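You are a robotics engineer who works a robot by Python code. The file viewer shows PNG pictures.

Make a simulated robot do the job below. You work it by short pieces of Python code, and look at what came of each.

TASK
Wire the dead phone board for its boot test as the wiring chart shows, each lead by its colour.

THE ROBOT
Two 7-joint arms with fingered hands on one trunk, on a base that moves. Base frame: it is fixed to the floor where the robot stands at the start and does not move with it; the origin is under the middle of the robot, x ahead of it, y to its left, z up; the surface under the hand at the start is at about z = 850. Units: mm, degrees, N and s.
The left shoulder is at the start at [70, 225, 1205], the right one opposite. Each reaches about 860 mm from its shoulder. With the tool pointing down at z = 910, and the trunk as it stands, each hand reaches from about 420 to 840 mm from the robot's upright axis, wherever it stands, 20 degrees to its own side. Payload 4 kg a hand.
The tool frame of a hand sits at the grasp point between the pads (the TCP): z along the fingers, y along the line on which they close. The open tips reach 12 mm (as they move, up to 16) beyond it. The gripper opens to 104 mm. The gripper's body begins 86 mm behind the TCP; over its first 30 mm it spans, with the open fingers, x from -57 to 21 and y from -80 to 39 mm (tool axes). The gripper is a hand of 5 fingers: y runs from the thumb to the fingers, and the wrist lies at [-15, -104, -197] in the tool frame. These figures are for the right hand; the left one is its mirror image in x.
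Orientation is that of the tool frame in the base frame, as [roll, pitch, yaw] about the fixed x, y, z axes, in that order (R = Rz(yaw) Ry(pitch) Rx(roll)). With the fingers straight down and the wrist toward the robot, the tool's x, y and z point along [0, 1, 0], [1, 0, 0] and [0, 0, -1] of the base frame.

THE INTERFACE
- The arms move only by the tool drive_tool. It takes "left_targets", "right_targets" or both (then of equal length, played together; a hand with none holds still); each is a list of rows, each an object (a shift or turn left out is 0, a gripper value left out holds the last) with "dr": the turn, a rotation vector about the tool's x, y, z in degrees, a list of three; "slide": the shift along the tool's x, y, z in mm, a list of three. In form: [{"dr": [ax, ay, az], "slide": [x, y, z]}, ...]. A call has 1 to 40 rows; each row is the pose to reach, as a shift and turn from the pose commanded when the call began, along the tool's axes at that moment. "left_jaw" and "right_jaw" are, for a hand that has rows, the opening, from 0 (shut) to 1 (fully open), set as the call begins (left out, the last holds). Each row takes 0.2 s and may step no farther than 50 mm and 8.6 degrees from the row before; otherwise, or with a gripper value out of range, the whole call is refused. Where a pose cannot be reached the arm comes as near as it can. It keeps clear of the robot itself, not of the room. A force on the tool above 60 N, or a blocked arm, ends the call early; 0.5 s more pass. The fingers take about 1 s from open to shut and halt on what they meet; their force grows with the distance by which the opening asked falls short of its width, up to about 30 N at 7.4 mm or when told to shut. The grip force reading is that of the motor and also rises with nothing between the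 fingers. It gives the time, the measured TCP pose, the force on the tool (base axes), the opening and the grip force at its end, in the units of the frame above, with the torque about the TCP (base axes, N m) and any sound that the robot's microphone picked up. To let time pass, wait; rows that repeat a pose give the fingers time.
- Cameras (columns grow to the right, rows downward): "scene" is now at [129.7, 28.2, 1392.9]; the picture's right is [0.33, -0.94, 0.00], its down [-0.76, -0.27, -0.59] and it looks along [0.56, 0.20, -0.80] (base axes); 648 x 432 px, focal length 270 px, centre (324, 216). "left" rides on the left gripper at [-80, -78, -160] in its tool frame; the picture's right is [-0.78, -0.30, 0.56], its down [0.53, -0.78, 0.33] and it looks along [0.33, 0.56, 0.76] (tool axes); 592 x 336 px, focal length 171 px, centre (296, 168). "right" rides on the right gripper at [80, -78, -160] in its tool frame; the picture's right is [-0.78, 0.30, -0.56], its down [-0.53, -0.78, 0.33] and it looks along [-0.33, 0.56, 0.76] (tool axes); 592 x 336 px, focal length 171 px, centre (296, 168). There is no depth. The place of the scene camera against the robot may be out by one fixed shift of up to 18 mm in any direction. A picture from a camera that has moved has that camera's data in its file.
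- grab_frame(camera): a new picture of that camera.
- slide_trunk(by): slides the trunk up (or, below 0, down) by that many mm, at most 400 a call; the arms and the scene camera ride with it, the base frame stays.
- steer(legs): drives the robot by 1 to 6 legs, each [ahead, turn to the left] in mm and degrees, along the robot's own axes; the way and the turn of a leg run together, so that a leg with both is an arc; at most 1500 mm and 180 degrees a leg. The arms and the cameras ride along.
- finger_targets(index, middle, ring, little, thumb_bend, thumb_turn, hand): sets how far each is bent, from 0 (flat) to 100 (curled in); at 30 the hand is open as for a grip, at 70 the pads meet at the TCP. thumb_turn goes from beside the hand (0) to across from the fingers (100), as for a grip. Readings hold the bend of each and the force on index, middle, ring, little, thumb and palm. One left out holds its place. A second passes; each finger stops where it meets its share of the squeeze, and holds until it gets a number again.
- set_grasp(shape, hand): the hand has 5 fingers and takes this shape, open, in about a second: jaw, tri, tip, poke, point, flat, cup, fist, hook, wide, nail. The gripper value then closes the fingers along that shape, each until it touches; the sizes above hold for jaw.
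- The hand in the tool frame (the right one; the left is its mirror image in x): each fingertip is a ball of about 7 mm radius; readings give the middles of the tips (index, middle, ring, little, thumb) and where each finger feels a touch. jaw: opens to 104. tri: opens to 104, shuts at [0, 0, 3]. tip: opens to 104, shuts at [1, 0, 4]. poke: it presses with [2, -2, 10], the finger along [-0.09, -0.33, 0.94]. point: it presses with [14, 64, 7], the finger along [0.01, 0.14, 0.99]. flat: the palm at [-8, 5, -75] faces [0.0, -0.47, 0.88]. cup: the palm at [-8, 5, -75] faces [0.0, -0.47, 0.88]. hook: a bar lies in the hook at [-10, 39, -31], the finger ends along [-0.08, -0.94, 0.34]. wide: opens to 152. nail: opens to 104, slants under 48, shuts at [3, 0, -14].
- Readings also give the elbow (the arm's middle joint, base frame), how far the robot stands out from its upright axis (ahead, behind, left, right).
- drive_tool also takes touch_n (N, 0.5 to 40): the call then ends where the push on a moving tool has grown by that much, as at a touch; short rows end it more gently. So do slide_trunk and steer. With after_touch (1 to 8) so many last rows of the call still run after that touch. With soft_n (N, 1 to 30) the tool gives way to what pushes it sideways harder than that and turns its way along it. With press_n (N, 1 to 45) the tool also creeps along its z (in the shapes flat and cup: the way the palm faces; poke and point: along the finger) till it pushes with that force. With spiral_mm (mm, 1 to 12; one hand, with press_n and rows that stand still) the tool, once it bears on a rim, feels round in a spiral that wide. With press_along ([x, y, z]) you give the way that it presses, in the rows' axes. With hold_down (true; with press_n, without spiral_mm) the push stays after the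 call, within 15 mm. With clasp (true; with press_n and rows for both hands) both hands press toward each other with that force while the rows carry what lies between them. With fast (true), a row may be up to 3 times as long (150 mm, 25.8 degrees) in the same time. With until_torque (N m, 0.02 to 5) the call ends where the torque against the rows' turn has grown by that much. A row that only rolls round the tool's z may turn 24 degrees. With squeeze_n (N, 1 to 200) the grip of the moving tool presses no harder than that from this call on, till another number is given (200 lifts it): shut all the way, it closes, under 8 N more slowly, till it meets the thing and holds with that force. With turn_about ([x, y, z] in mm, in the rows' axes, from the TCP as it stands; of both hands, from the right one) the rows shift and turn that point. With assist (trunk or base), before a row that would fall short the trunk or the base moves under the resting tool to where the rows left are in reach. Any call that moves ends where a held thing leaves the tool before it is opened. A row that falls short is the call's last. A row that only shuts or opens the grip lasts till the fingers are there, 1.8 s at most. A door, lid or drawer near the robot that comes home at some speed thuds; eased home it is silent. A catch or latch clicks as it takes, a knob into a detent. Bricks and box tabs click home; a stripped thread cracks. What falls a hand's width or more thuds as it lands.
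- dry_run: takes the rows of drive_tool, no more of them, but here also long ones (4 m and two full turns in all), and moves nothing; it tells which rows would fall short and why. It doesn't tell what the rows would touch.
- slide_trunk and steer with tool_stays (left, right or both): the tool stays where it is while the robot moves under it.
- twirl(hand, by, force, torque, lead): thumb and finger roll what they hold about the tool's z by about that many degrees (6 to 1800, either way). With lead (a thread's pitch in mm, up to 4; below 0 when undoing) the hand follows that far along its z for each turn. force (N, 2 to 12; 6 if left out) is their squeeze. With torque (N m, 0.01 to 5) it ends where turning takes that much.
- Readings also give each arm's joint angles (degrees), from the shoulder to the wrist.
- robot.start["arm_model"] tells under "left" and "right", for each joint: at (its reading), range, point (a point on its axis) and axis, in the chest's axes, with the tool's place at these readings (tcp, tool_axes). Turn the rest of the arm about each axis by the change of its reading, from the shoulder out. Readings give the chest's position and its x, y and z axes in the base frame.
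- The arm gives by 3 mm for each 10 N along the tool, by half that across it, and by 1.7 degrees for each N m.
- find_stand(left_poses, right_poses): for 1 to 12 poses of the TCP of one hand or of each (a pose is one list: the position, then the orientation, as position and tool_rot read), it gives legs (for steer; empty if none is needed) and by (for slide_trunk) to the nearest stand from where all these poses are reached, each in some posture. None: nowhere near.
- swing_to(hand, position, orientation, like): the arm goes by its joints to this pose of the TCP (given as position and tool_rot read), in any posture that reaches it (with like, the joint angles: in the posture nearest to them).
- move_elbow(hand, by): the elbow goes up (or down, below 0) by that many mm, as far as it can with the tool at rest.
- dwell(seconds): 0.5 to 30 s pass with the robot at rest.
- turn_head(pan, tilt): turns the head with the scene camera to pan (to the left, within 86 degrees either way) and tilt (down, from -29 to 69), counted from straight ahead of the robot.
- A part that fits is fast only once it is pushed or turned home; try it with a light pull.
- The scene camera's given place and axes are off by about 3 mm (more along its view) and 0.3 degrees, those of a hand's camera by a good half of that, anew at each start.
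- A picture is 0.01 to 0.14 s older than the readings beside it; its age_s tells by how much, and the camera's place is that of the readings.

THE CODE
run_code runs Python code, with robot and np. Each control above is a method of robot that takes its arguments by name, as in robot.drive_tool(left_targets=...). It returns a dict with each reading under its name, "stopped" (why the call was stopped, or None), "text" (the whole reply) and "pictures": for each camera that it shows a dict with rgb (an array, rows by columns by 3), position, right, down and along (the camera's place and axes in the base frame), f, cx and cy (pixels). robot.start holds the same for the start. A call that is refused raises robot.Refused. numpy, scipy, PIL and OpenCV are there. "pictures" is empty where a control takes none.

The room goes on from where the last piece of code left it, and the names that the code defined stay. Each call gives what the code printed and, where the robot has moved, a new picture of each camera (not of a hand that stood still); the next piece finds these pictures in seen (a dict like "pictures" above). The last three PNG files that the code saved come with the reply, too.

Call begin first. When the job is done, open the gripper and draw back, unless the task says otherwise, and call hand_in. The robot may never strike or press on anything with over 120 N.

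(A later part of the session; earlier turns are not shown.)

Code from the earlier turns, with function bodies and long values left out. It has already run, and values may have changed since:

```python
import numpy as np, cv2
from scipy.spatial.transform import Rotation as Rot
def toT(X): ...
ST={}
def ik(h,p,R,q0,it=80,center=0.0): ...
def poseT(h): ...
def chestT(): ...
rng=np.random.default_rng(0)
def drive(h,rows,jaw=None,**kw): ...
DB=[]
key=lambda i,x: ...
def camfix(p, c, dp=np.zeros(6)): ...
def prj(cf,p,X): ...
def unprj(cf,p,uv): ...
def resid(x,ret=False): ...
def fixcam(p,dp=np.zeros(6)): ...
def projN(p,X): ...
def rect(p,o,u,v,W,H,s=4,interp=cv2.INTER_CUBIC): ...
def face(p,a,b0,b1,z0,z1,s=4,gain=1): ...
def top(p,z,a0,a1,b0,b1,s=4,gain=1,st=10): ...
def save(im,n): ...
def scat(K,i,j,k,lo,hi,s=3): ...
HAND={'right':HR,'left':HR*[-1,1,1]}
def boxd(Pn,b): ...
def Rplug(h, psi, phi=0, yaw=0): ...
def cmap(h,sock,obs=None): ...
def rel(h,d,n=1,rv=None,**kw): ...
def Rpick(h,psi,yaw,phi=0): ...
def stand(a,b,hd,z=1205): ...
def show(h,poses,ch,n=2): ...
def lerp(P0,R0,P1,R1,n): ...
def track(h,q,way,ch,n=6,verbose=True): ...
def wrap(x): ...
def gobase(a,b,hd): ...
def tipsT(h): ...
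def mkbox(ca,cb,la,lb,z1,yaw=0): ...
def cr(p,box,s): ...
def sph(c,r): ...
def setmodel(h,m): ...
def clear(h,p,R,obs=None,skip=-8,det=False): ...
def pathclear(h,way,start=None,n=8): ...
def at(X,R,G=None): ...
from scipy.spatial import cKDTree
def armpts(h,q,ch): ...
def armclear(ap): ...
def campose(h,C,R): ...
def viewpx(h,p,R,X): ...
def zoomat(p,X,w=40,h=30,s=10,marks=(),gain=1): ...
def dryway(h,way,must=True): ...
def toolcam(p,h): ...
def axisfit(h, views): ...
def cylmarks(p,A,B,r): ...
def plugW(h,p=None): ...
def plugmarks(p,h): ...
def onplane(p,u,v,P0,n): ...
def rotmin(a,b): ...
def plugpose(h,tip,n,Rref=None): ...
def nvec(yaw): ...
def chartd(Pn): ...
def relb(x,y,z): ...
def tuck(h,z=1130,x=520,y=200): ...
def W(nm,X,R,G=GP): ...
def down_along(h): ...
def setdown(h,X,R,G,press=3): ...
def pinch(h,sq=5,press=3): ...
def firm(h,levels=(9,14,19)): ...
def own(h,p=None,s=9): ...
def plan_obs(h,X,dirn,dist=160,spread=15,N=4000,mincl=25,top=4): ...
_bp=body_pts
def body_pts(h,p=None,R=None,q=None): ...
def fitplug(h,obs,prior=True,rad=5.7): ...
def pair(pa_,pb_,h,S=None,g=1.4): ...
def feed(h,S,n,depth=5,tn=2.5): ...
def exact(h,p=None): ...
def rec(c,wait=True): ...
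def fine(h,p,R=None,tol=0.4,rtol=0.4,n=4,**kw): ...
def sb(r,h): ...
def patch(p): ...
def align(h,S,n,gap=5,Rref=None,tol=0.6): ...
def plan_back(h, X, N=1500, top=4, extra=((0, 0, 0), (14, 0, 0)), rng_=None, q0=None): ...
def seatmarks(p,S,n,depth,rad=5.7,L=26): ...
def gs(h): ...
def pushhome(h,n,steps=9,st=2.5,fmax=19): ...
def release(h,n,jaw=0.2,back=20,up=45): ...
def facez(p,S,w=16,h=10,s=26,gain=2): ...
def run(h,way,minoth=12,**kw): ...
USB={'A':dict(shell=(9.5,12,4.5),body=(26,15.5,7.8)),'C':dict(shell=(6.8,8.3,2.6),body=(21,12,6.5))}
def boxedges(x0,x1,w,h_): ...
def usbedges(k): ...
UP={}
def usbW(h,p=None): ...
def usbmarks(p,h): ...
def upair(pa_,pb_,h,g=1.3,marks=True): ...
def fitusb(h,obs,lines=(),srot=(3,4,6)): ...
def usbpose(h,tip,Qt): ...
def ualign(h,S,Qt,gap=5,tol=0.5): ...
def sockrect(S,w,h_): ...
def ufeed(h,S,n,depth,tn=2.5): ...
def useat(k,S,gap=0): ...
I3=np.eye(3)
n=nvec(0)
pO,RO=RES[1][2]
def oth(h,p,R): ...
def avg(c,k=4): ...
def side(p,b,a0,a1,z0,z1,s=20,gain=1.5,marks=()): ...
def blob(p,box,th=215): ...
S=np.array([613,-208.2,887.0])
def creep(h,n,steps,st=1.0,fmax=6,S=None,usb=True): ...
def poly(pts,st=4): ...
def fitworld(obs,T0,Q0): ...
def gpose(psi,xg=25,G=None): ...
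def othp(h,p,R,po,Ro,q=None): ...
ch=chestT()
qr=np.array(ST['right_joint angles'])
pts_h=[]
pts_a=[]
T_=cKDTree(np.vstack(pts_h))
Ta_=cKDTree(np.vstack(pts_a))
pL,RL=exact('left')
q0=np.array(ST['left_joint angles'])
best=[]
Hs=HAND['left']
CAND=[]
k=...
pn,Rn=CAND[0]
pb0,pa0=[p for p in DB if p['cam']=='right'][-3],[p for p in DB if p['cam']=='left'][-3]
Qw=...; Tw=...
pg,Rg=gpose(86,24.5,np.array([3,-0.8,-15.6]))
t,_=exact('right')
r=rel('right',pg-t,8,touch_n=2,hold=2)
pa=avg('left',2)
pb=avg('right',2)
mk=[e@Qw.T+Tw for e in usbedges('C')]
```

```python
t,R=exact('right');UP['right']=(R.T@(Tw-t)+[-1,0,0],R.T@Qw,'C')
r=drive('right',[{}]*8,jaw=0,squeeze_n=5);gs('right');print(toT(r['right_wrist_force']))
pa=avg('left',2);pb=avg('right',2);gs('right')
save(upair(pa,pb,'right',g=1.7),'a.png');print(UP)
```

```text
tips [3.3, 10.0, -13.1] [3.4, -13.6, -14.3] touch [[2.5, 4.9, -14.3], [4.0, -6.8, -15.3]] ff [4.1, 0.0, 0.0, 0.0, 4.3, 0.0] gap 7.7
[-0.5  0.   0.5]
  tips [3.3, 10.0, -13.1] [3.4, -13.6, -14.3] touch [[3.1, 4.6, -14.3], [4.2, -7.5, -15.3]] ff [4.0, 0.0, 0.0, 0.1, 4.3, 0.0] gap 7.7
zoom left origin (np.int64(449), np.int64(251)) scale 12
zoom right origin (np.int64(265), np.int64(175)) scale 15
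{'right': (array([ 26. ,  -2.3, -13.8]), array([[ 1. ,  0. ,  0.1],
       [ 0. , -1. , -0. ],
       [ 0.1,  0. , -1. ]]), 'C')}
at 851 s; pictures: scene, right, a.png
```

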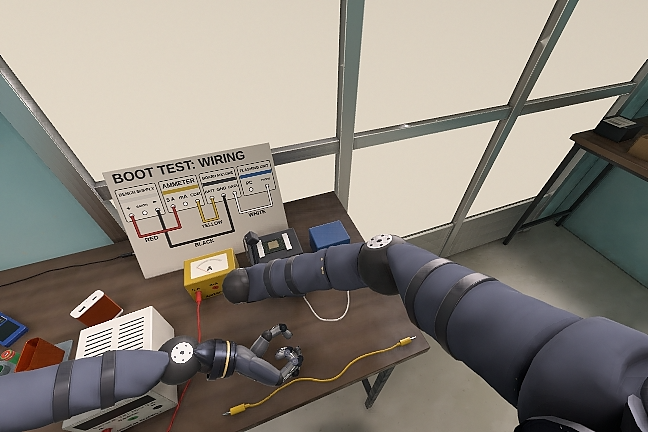

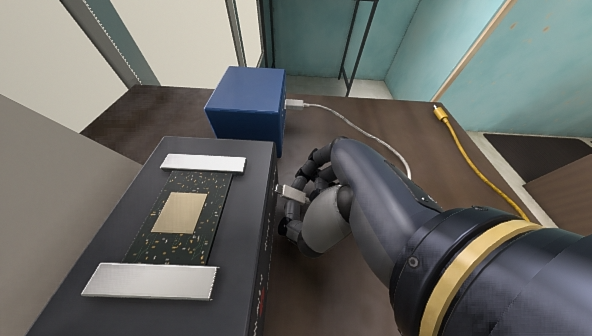

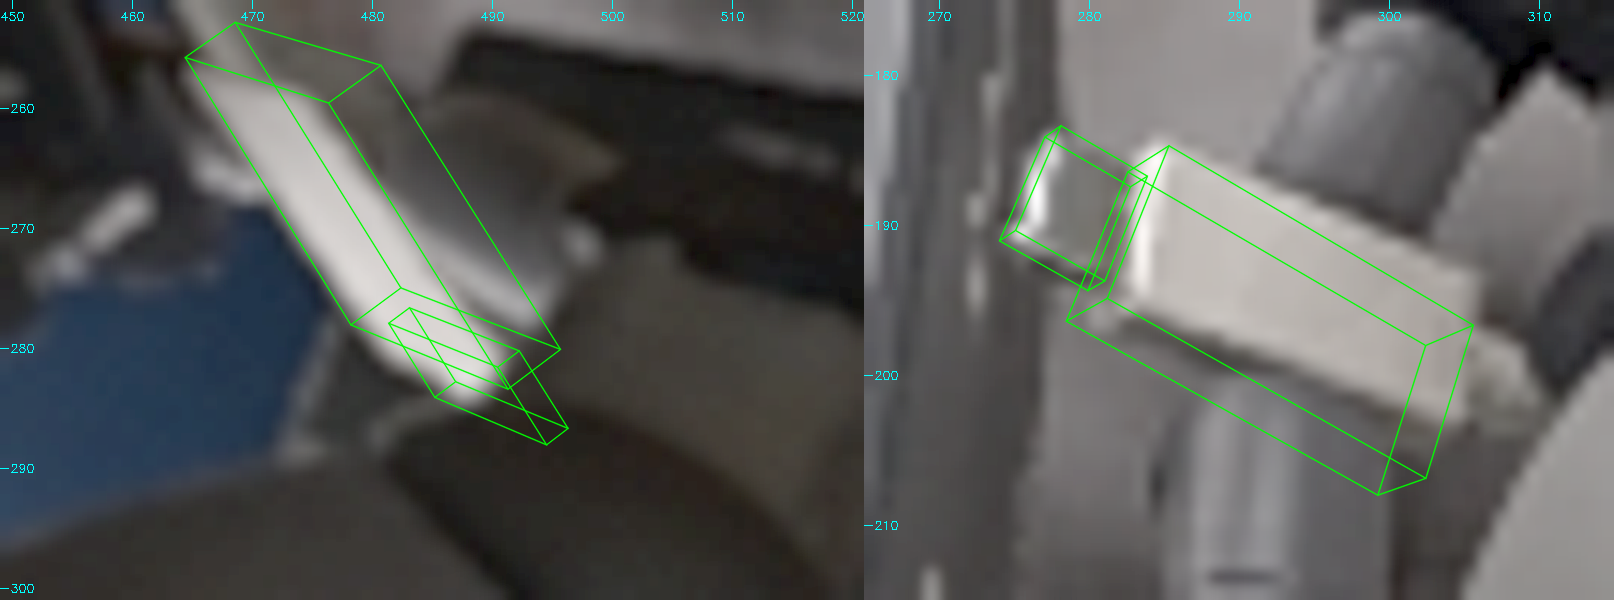

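```python
rel('right',(-12,2,-3),4,touch_n=3);gs('right')
pb=avg('right',2);save(own('right',pb),'b.png')
p,R=usbpose('right',S-22*n,I3)
run('right',[('lev',p,R)],step=8,rstep=3,mincl=1);gs('right')
pO4,RO4=np.array([492,-203,892.]),None
RO4=[x for x in DB if x['cam']=='left' and abs(x['position'][0]-562.2)<2][-1]['tools']['left'][1]
pO4=[x for x in DB if x['cam']=='left' and abs(x['position'][0]-562.2)<2][-1]['tools']['left'][0]
print(oth('left',pO4,RO4),pO4)
pb=avg('right',2);save(own('right',pb),'a.png')
```

```text
tips [3.3, 10.0, -13.1] [3.4, -13.6, -14.3] touch [[3.5, 4.9, -14.5], [4.2, -6.7, -14.7]] ff [4.1, 0.0, 0.1, 0.0, 4.1, 0.0] gap 7.7
  tips [3.3, 10.0, -13.1] [3.4, -13.6, -14.3] touch [[2.4, 5.1, -14.1], [4.0, -7.3, -15.3]] ff [4.1, 0.1, 0.0, 0.0, 3.9, 0.0] gap 7.7
17 [ 490.9 -202.8  890.6]
at 858 s; pictures: scene, right, b.png, a.png
```

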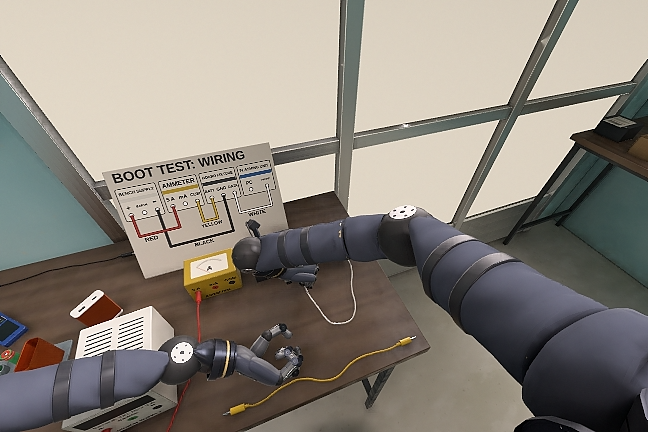

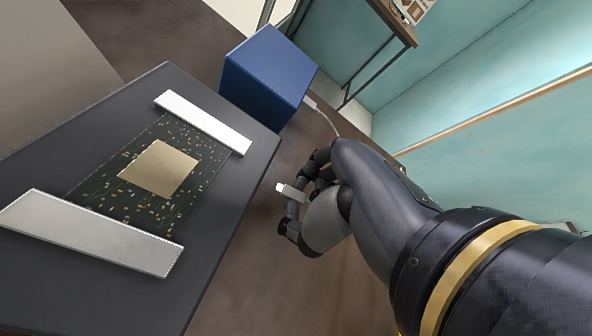

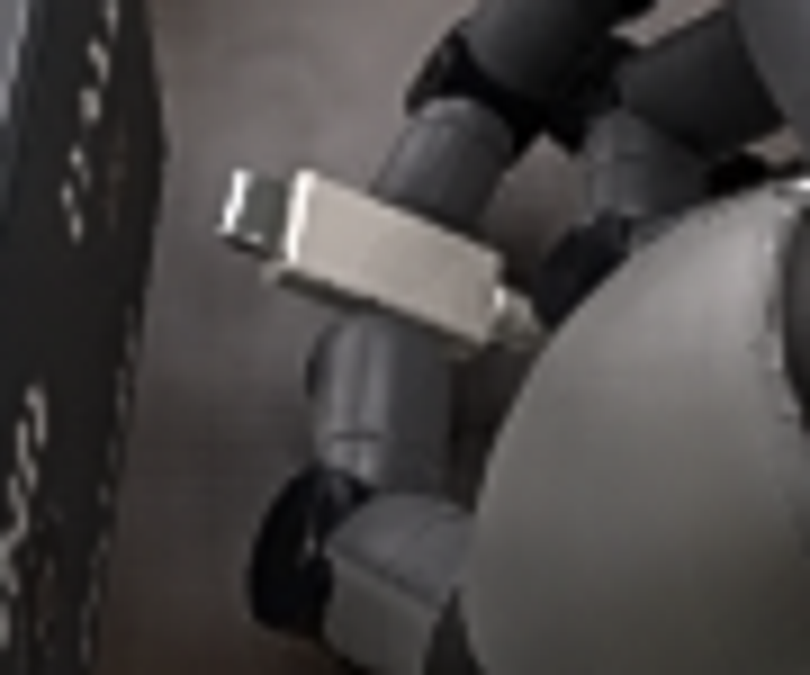

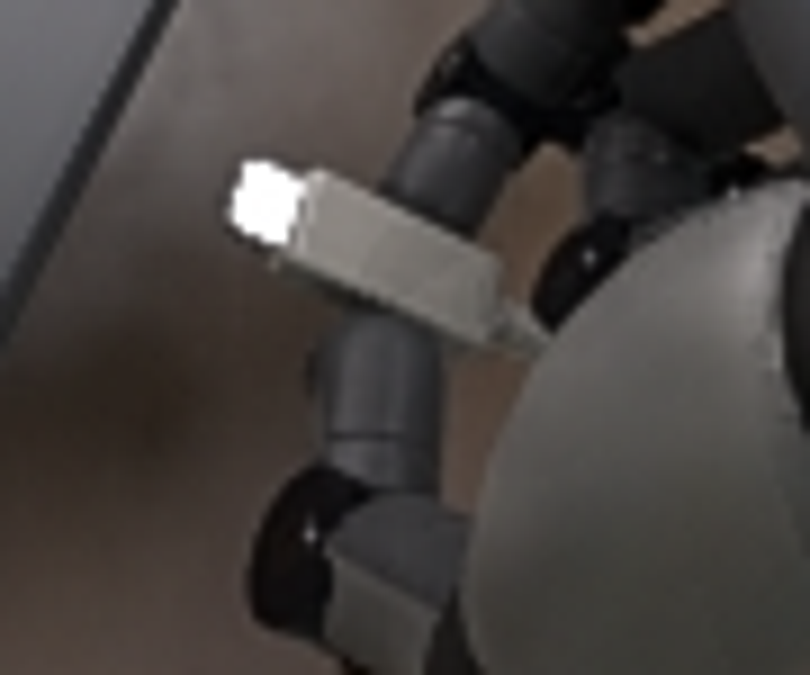

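```python
pO4b=pO4+[-8,0,2]
run('left',[('o',pO+[-10,0,5],RO),('o2',pO4b,RO4)],step=15,rstep=4,mincl=8)
pa=avg('left',2);pb=avg('right',2)
save(upair(pa,pb,'right',g=1.7),'a.png');save(upair(pa,pb,'right',g=1.7,marks=False),'b.png');save(side(pa,-204,545,625,872,901,s=18,gain=2.2),'c.png');print(usbW('right'))
```

```text
goto left stop None err [-2.2 -1.9  2.3] 0.2
goto left stop None err [ 2.1  0.7 -3. ] 0.2
zoom left origin (np.int64(353), np.int64(229)) scale 12
zoom right origin (np.int64(265), np.int64(175)) scale 15
zoom left origin (np.int64(353), np.int64(229)) scale 12
zoom right origin (np.int64(265), np.int64(175)) scale 15
(array([ 590.2, -210.7,  887.8]), array([[ 1., -0.,  0.],
       [ 0.,  1.,  0.],
       [-0., -0.,  1.]]))
at 862 s; pictures: scene, left, a.png, b.png, c.png
```

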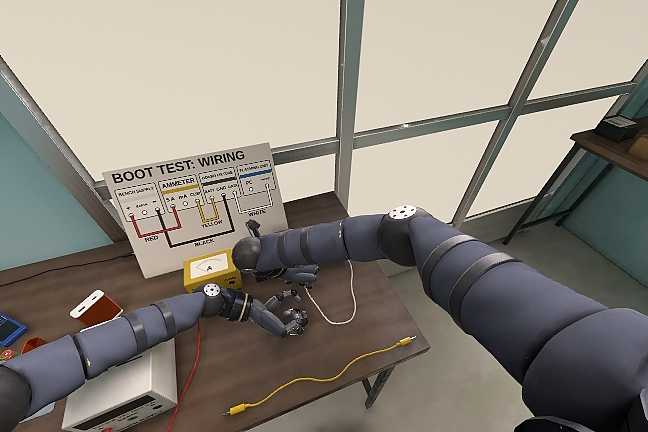

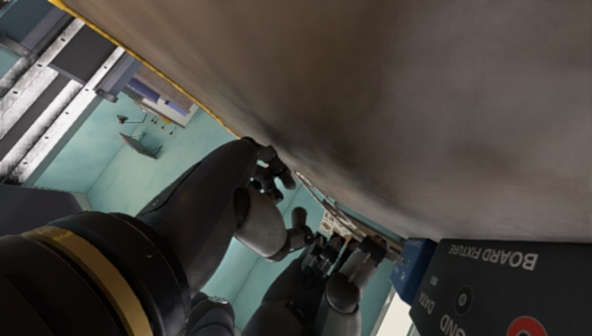

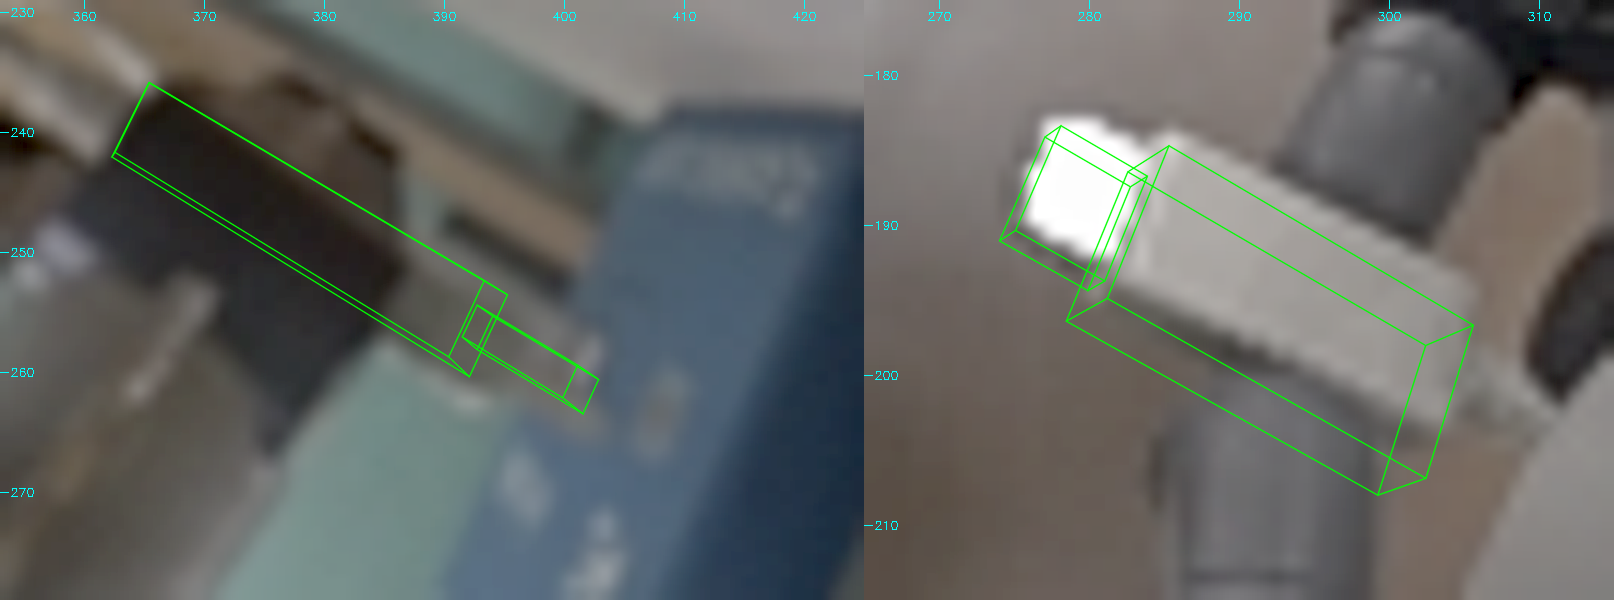

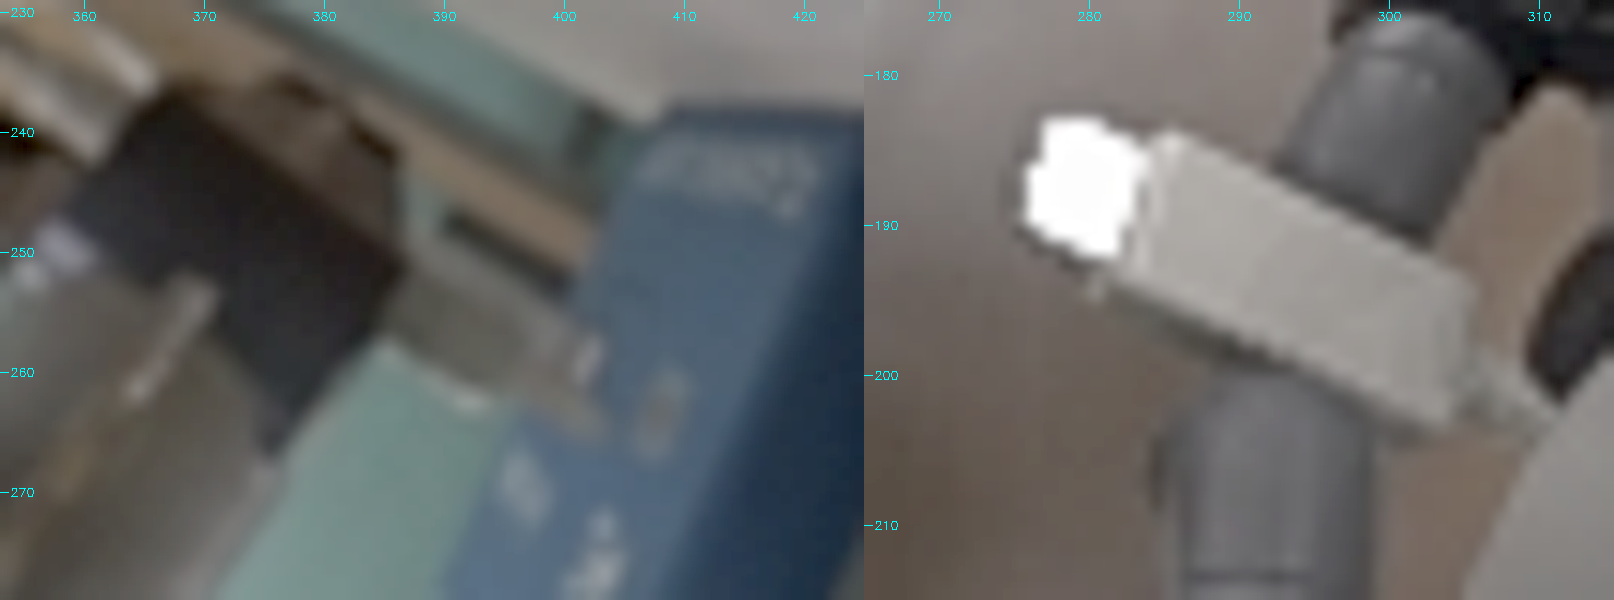

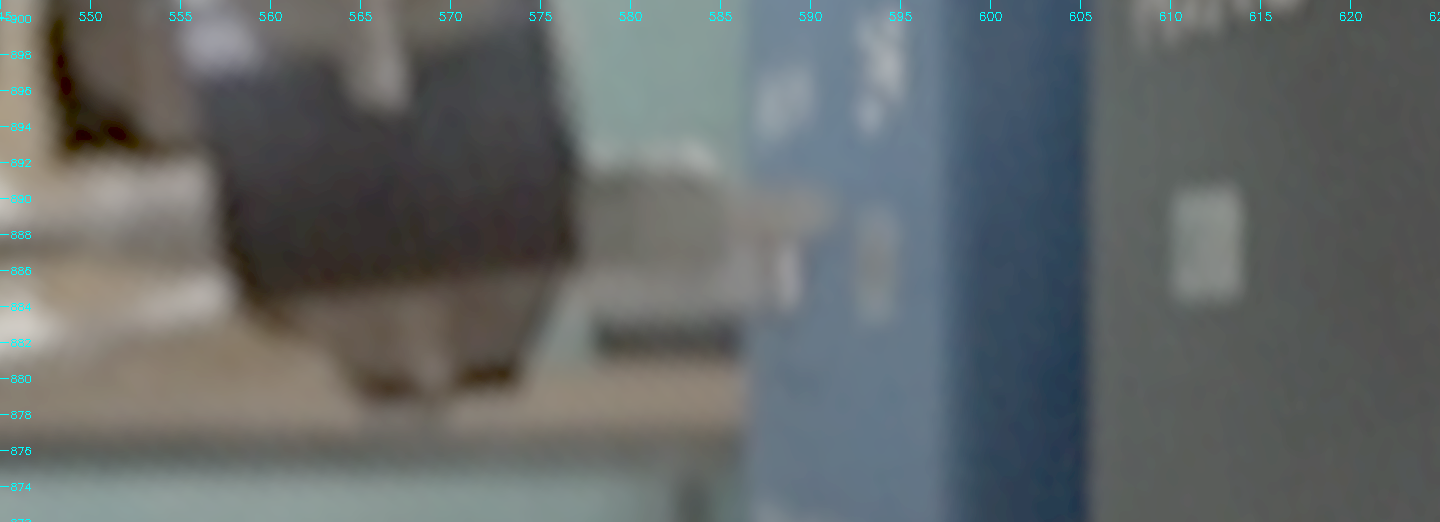

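```python
USB['C']['shell']=(6.6,8.3,2.6)
fitusb('right',[(pb,(0,-4.15,1.3),(277.3,182.6)),(pb,(0,4.15,1.3),(275.0,190.2)),(pb,(-6.6,-6,3.15),(285.3,183.4)),(pb,(-6.6,6,3.15),(282.0,193.0)),(pb,(-32.6,-6,3.15),(305.9,194)),(pb,(-32.6,6,3.15),(303.5,203.8)),(pb,(-6.6,6,-3.15),(279.8,194.6)),(pa,(0,4,0),(403.6,264.8))],
 lines=[(pa,(0,0),(357,237.7)),(pa,(6,3.15),(390,261)),(pa,(6,-3.15),(392,254.3))],srot=(5,5,8))
save(upair(pa,pb,'right',g=1.7),'a.png');gs('right')
```

```text
change [ 1.1 -0.  -1.5  0.5  1.4  3.6] sd [0.2 0.3 0.4 2.8 0.8 1. ] 
 res [ 0.8 -0.6  0.2 -1.3 -1.2 -0.9 -1.5  1.   0.  -0.9 -0.2  0.5 -2.4  1.2 -2.7 -1.  -0.  -1.2  0.4  0.1  0.3  0.5] 
 world tip [ 591.2 -210.7  889.4] rpy [0.5 1.5 3.7]
zoom left origin (np.int64(353), np.int64(232)) scale 12
zoom right origin (np.int64(265), np.int64(173)) scale 15
  tips [3.8, 10.1, -14.3] [3.4, -13.6, -14.3] touch [[3.2, 4.9, -13.6], [4.2, -6.7, -14.7]] ff [4.6, 0.0, 0.1, 0.0, 4.7, 0.0] gap 8.6
at 862 s; pictures: a.png
```

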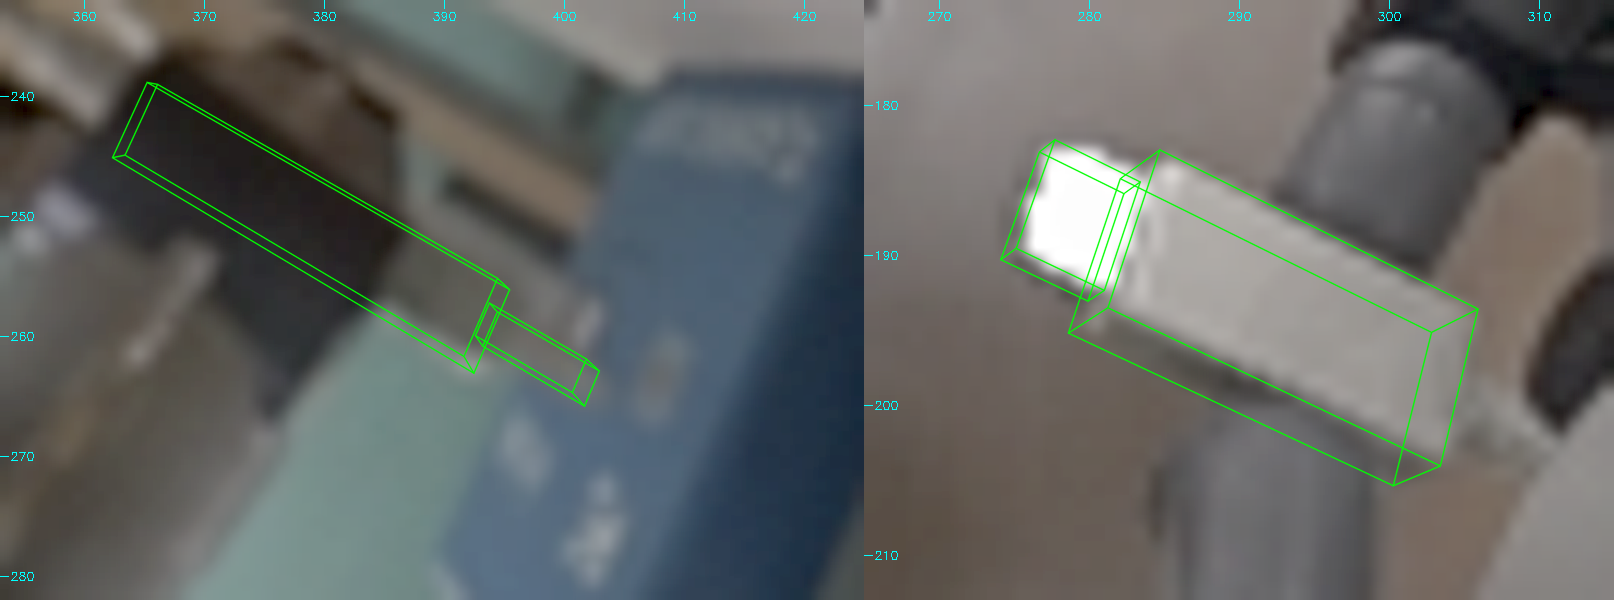

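```python
S=np.array([613,-209.0,887.3])
print(clear('right',*usbpose('right',S+7*n,I3),det=True))
ualign('right',S,I3,gap=4)
pa=avg('left',2);im1=side(pa,-204,560,625,876,898,s=18,gain=2.2)
r=ufeed('right',S,n,4,tn=2.0)
pa=avg('left',2);pb=rec('right');print(usbW('right')[0]-S,toT(ST['right_wrist_force']))
save(np.vstack([im1,side(pa,-204,560,625,876,898,s=18,gain=2.2)]),'a.png');save(upair(pa,pb,'right',g=1.8),'b.png')
```

```text
{'fix': -1.2}
aligned [-3.9  0.7  0.1] [-0.1  0.2 -0. ] 7
stopped in row 9 (right hand): the force on the tool changed by as much as was asked; the commanded pose now lies on the row's line, as far along as the tool got 
 tip-S [ 0.3 -1.5 -1.7] F [ 0.1  0.4 -0.8]
  tips [3.2, 10.5, -13.1] [3.1, -13.1, -15.2] touch [[2.5, 4.7, -12.9], [4.2, -8.1, -14.9]] ff [4.7, 0.0, 0.0, 0.0, 4.8, 0.1] gap 6.8
[-0.9 -1.3  1. ] [-1.5 -0.5 -0.8]
zoom left origin (np.int64(381), np.int64(247)) scale 12
zoom right origin (np.int64(265), np.int64(173)) scale 15
at 873 s; pictures: scene, right, a.png, b.png
```

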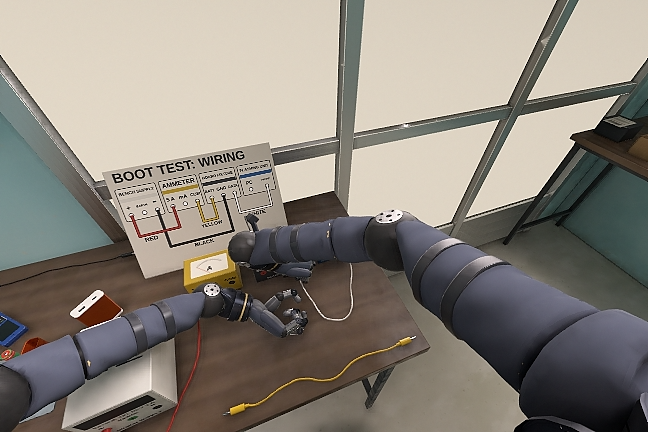

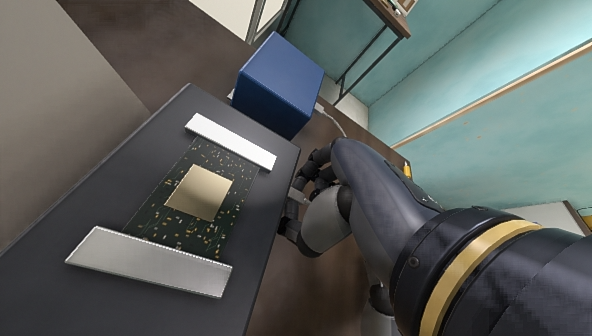

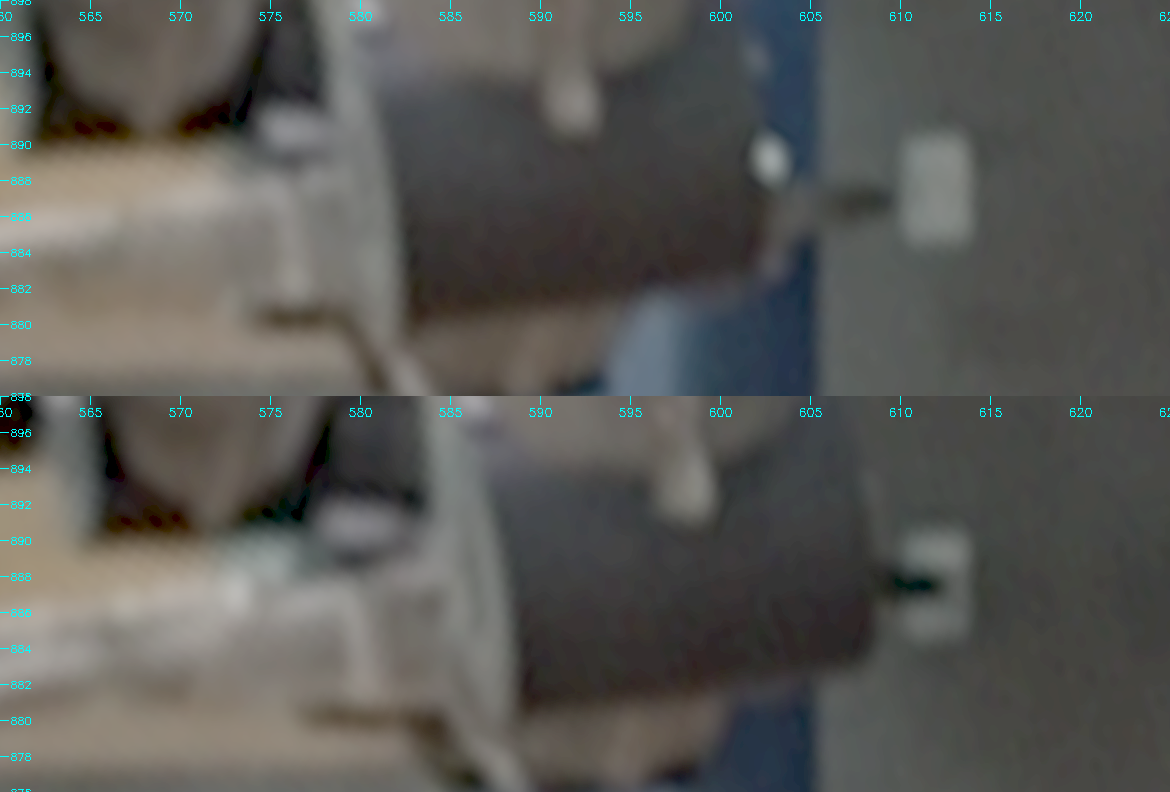

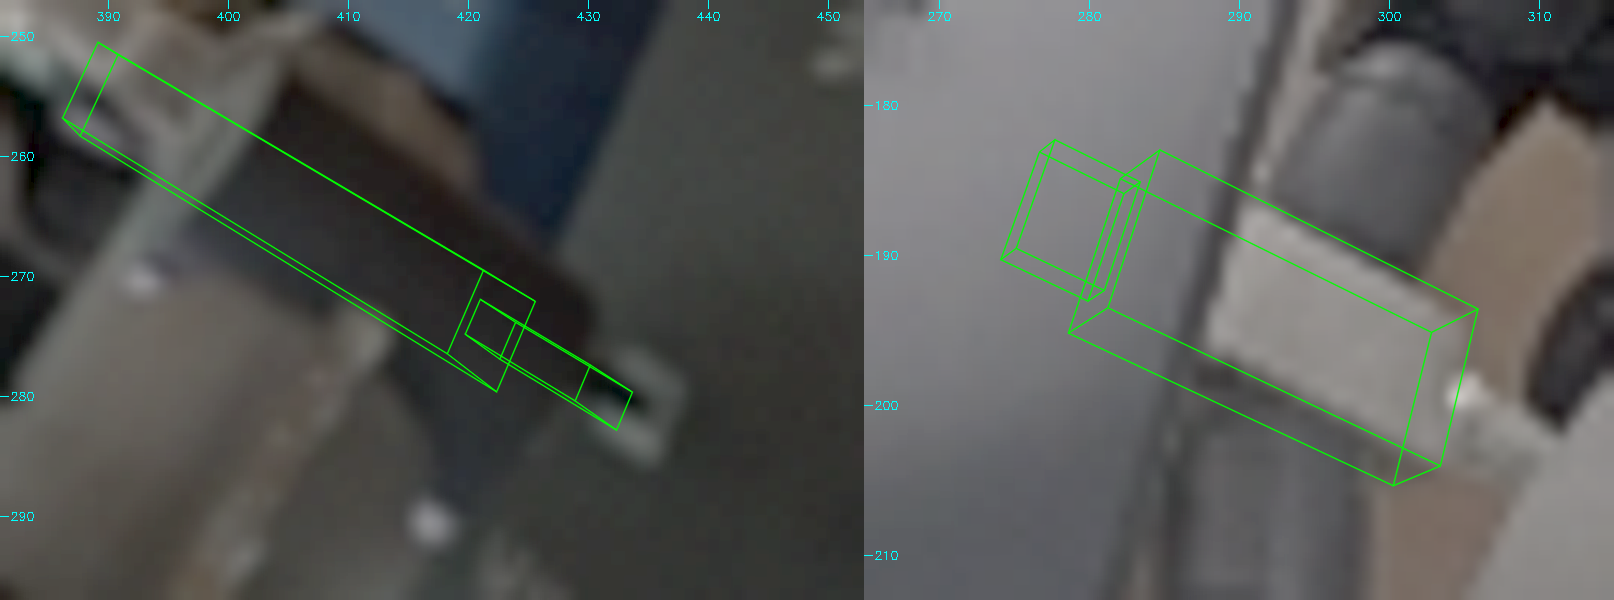

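```python
ims=[]
for d in ((0.8,0.5,0.8),(0.3,0.3,0.9),(0,0,0.8)):
    r=rel('right',d,2,hold=3);pa=avg('left',2);exact('right')
    print(usbW('right')[0]-S,toT(r['right_mean force']),r['right_finger forces'],[t for t in r['right_touch'] if t])
    ims.append(side(pa,-204,565,620,878,894,gain=2.2))
save(np.vstack(ims),'a.png');save(upair(pa,rec('right'),'right',g=1.8),'b.png')
```

```text
[-0.6 -1.5  1. ] [-0.3 -0.1 -0.3] [4.7, 0.0, 0.1, 0.0, 4.3, 0.0] [[2.5, 4.8, -13.1], [2.9, -7.3, -14.2]]
[ 1.  -1.3  1.7] [-1.1 -0.7 -0.2] [4.9, 0.1, 0.0, 0.0, 4.2, 0.0] [[4.1, 5.2, -13.0], [2.7, -6.6, -14.1]]
[1.5 0.8 1.5] [-2.5 -0.9 -0.5] [4.9, 0.0, 0.0, 0.1, 4.0, 0.0] [[4.3, 5.3, -12.2], [2.9, -7.2, -14.7]]
zoom left origin (np.int64(385), np.int64(250)) scale 12
zoom right origin (np.int64(265), np.int64(173)) scale 15
at 880 s; pictures: scene, a.png, b.png
```

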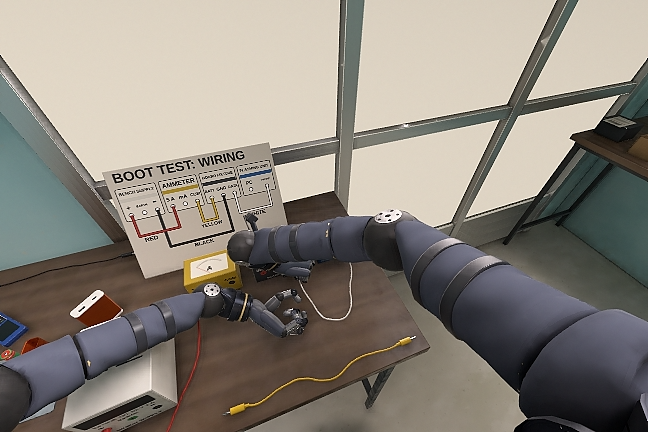

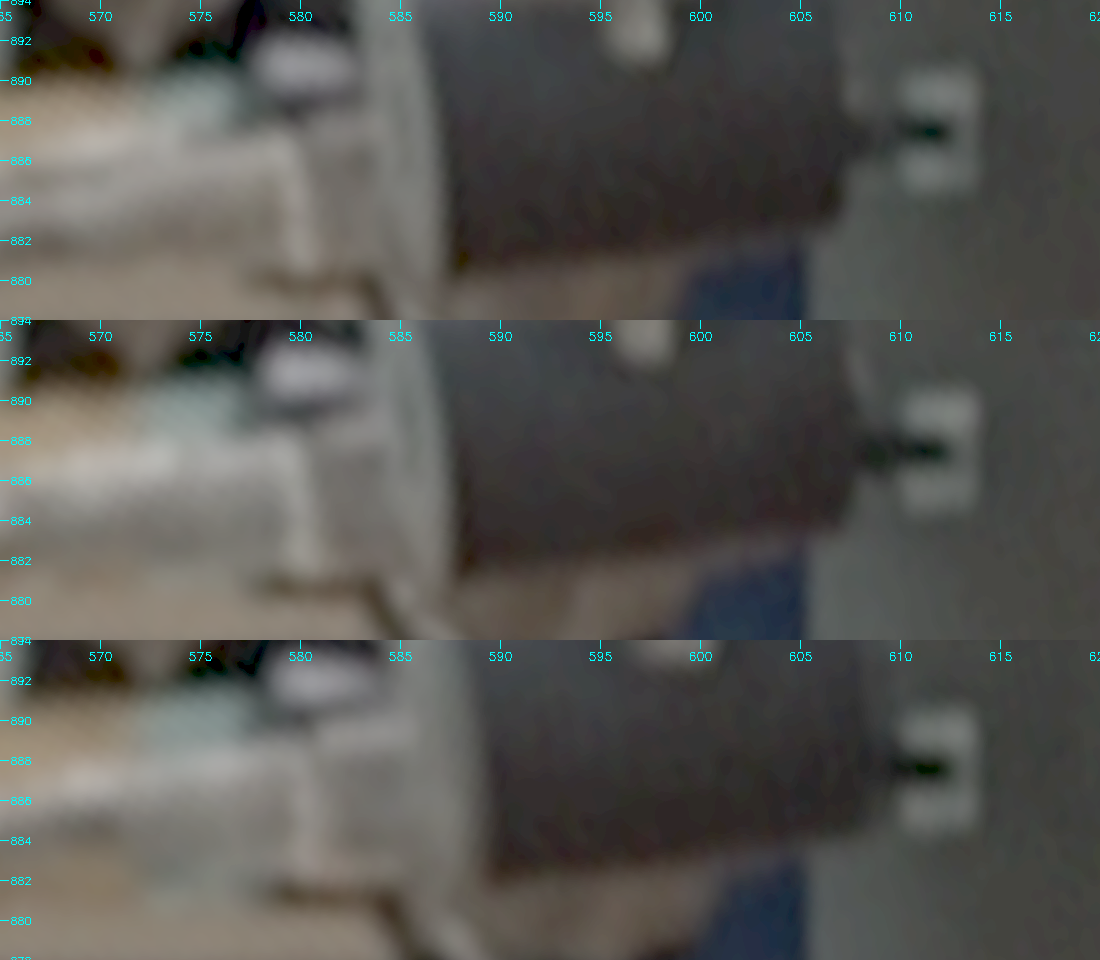

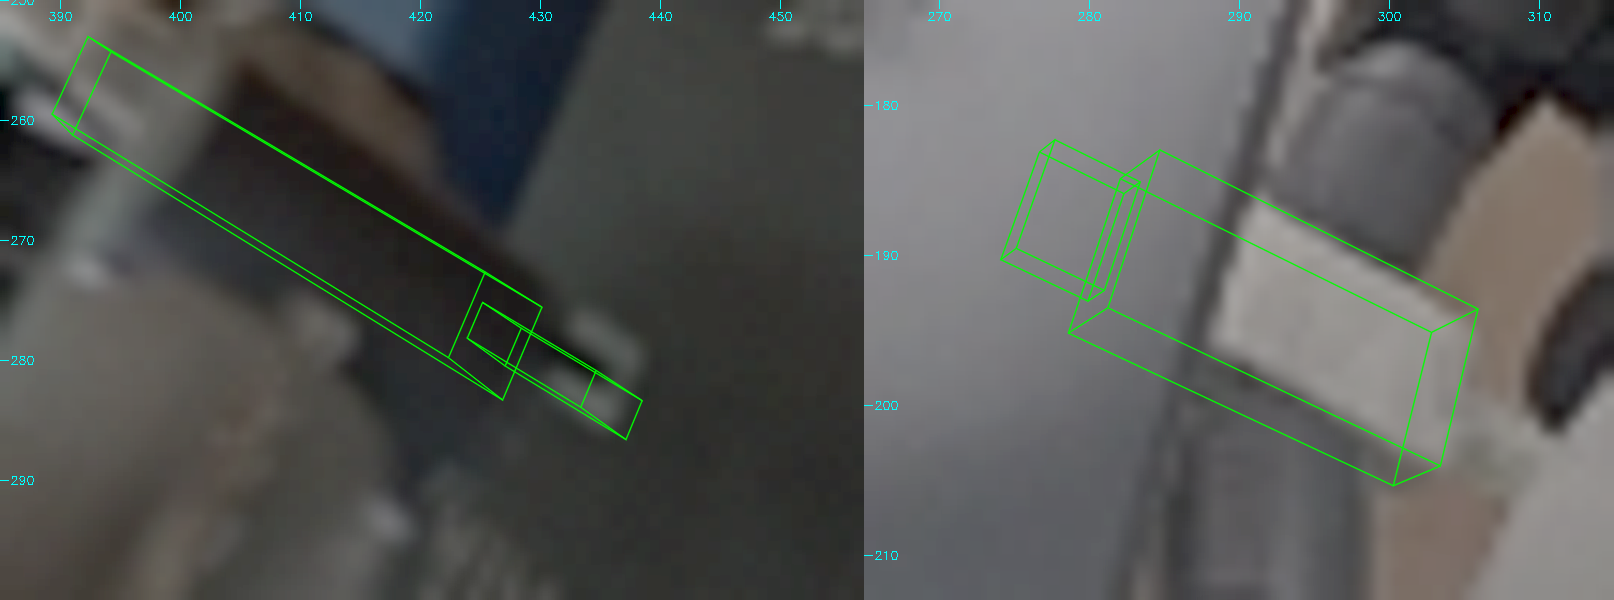

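```python
ims=[];ows=[]
def look():
    global pa,pb
    pa=avg('left',2);pb=rec('right')
    print(usbW('right')[0]-S,toT(ST['right_wrist_force']),ST['right_finger forces'],[t for t in ST['right_touch'] if t])
    T2,Q2=usbW('right',pb)
    ims.append(np.hstack([side(pa,-204,565,620,878,894,gain=2.2),zoomat(pb,T2-22*Q2[:,0],16,16,10,usbmarks(pb,'right'),1.7)]))
r=rel('right',(0,-1.0,1.3),2,hold=3);look()
r=drive('right',[{}]*4,jaw=0,squeeze_n=9);look()
save(np.vstack(ims),'a.png')
```

```text
[ 1.2 -0.3  1.9] [-2.8 -0.5 -0.2] [4.5, 0.0, 0.0, 0.0, 4.4, 0.1] [[3.9, 4.9, -12.8], [3.9, -7.6, -14.6]]
zoom right origin (np.int64(279), np.int64(179)) scale 10
[ 1.3 -0.2  2. ] [-2.9 -1.3 -0.3] [8.2, 0.1, 0.0, 0.1, 8.1, 0.0] [[4.0, 5.2, -13.3], [2.9, -8.2, -14.6]]
zoom right origin (np.int64(279), np.int64(179)) scale 10
at 885 s; pictures: scene, a.png
```

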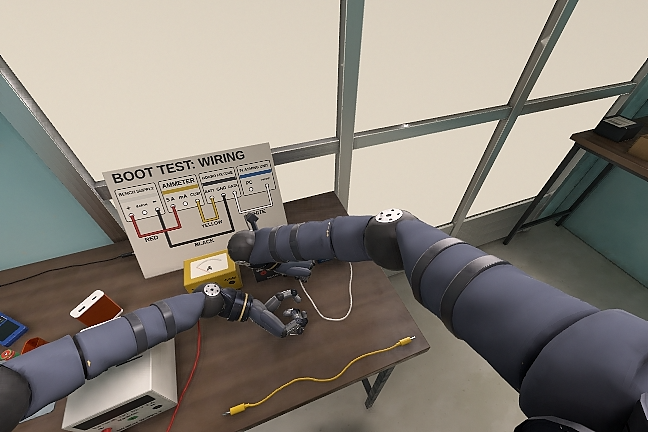

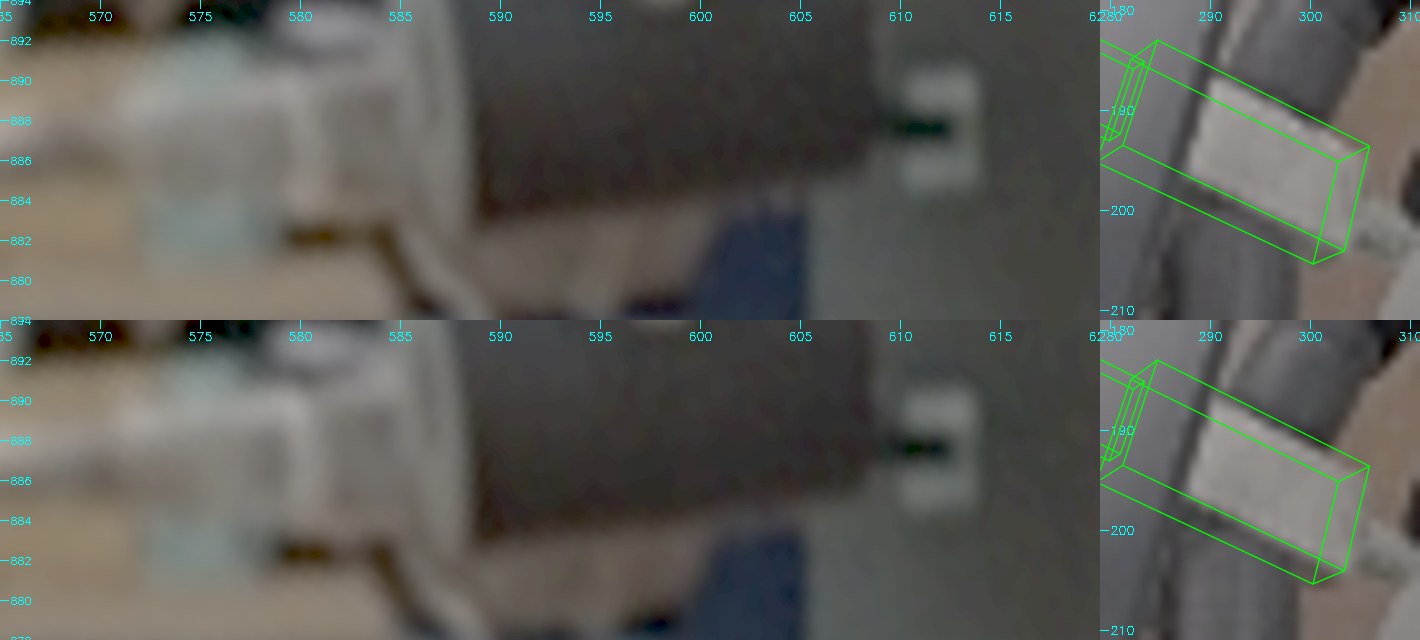

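```python
ims=[]
r=rel('right',(0,-1.2,0.5),2,hold=3);look()
creep('right',n,4,1.2,6,S);look()
save(np.vstack(ims),'a.png')
```

```text
[ 0.  -2.2  4. ] [ 0.6  1.4 -0.3] [8.2, 0.0, 0.0, 0.0, 9.4, 0.0] [[3.2, 3.5, -13.1], [4.2, -7.6, -14.0]]
zoom right origin (np.int64(279), np.int64(179)) scale 10
0 tip-S [ 1.8 -1.6  2.7] F [-2.9  0.1 -0.7] ff [8.5, 0.0, 0.0, 0.0, 8.4, 0.0] [[3.4, 3.6, -12.8], [3.6, -8.5, -14.9]]  
1 tip-S [ 1.5 -1.7  1.7] F [-4.1  0.1 -1. ] ff [8.4, 0.0, 0.1, 0.0, 8.6, 0.1] [[3.1, 3.7, -12.9], [3.1, -8.5, -14.9]]  
2 tip-S [ 1.8 -1.3  2.1] F [-5.2 -0.3 -0.5] ff [8.4, 0.0, 0.0, 0.0, 8.2, 0.0] [[2.9, 4.2, -12.9], [3.1, -7.9, -15.4]]  
3 tip-S [ 3.6 -2.   3.7] F [-6.2  0.  -0.7] ff [8.6, 0.0, 0.0, 0.1, 8.8, 0.0] [[3.6, 4.8, -12.8], [2.8, -8.0, -15.4]]  
[ 3.6 -2.1  3.7] [-5.3 -0.4 -1.4] [8.8, 0.1, 0.0, 0.0, 8.7, 0.1] [[3.4, 5.1, -13.2], [3.0, -8.1, -15.1]]
zoom right origin (np.int64(279), np.int64(179)) scale 10
at 894 s; pictures: scene, a.png
```

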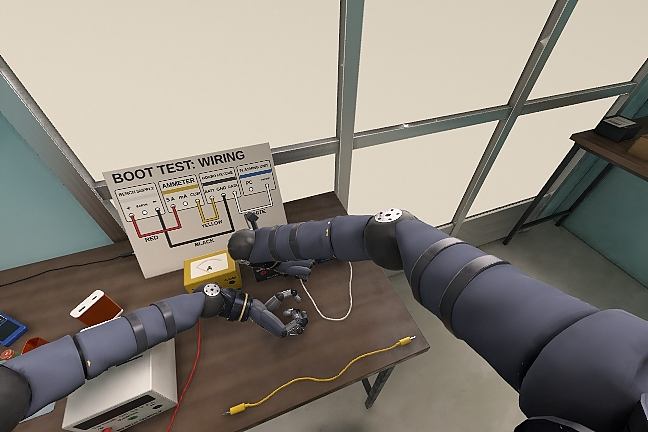

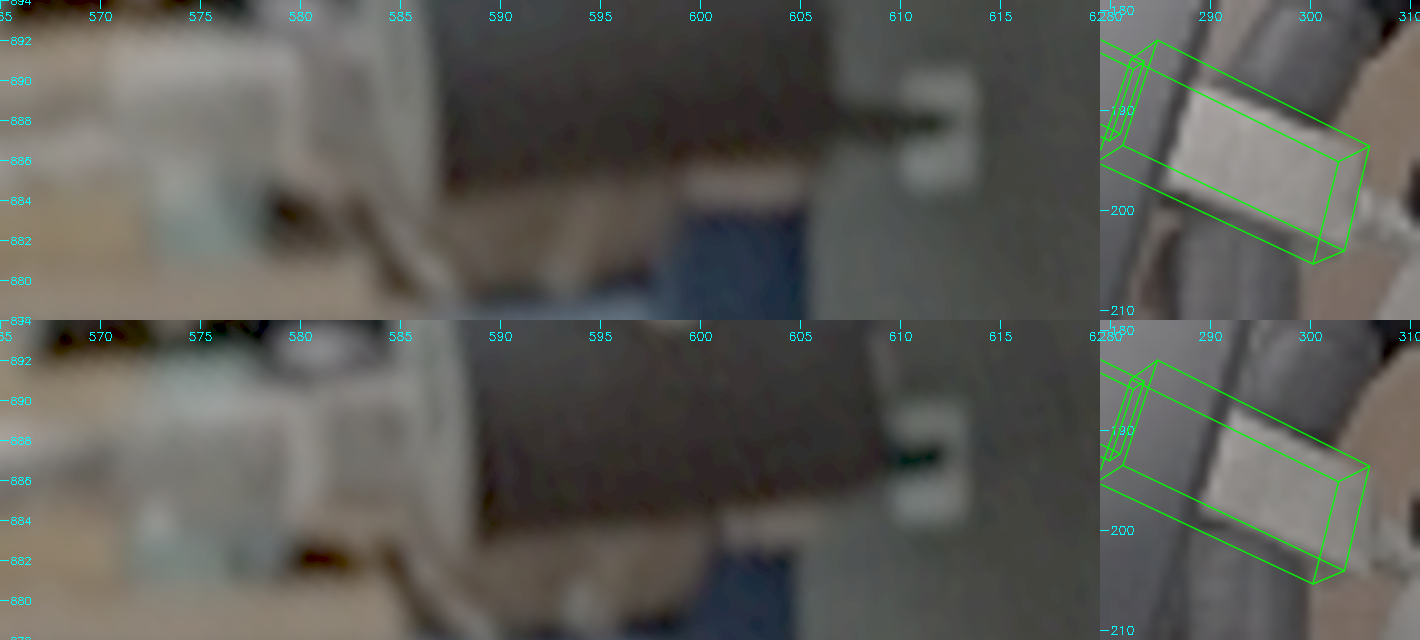

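```python
rel('right',-n*1.5,2,hold=2);print(toT(ST['right_wrist_force']))
c=[]
for p in DB:
    if p['cam']=='scene':continue
    fixcam(p);uv,z=projN(p,S);d=p['position']-S;D=np.linalg.norm(d)
    if z>0 and 5<uv[0]<587 and 5<uv[1]<331 and d[0]<-0.5*D:
        e=np.linalg.norm(projN(p,S+[0,1,0])[0]-uv);c.append((e,p['id'],p['cam'],np.round(d)))
c.sort(key=lambda x:-x[0]);seen_=[];sel=[]
for x in c:
    if all(np.linalg.norm(x[3]-y)>15 for y in seen_):seen_.append(x[3]);sel.append(x);print(x)
    if len(sel)>=8:break
ims=[face(DB[x[1]],613,-90,-245,850,935,s=5,gain=2) for x in sel]
while len(ims)%2:ims.append(ims[-1]*0)
save(np.vstack([np.hstack(ims[i:i+2]) for i in range(0,len(ims),2)]),'a.png')
```

```text
[-5.8  0.5 -1.3]
(np.float64(4.534029109622944), 116, 'right', array([-62.,   6.,  26.]))
(np.float64(1.3194179881723427), 85, 'left', array([-201.,   13.,  125.]))
(np.float64(1.142540220829162), 83, 'left', array([-221.,   38.,  169.]))
(np.float64(0.9497233896259248), 201, 'left', array([-176.,  239.,   37.]))
(np.float64(0.9324802270690367), 16, 'left', array([-311.,  349.,  306.]))
(np.float64(0.7330647466359868), 118, 'right', array([-258.,  -43.,    1.]))
(np.float64(0.7286209064085198), 120, 'right', array([-227., -121.,  122.]))
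(np.float64(0.67020772629741), 50, 'right', array([-325.,  416.,  172.]))
at 895 s; pictures: scene, a.png
```

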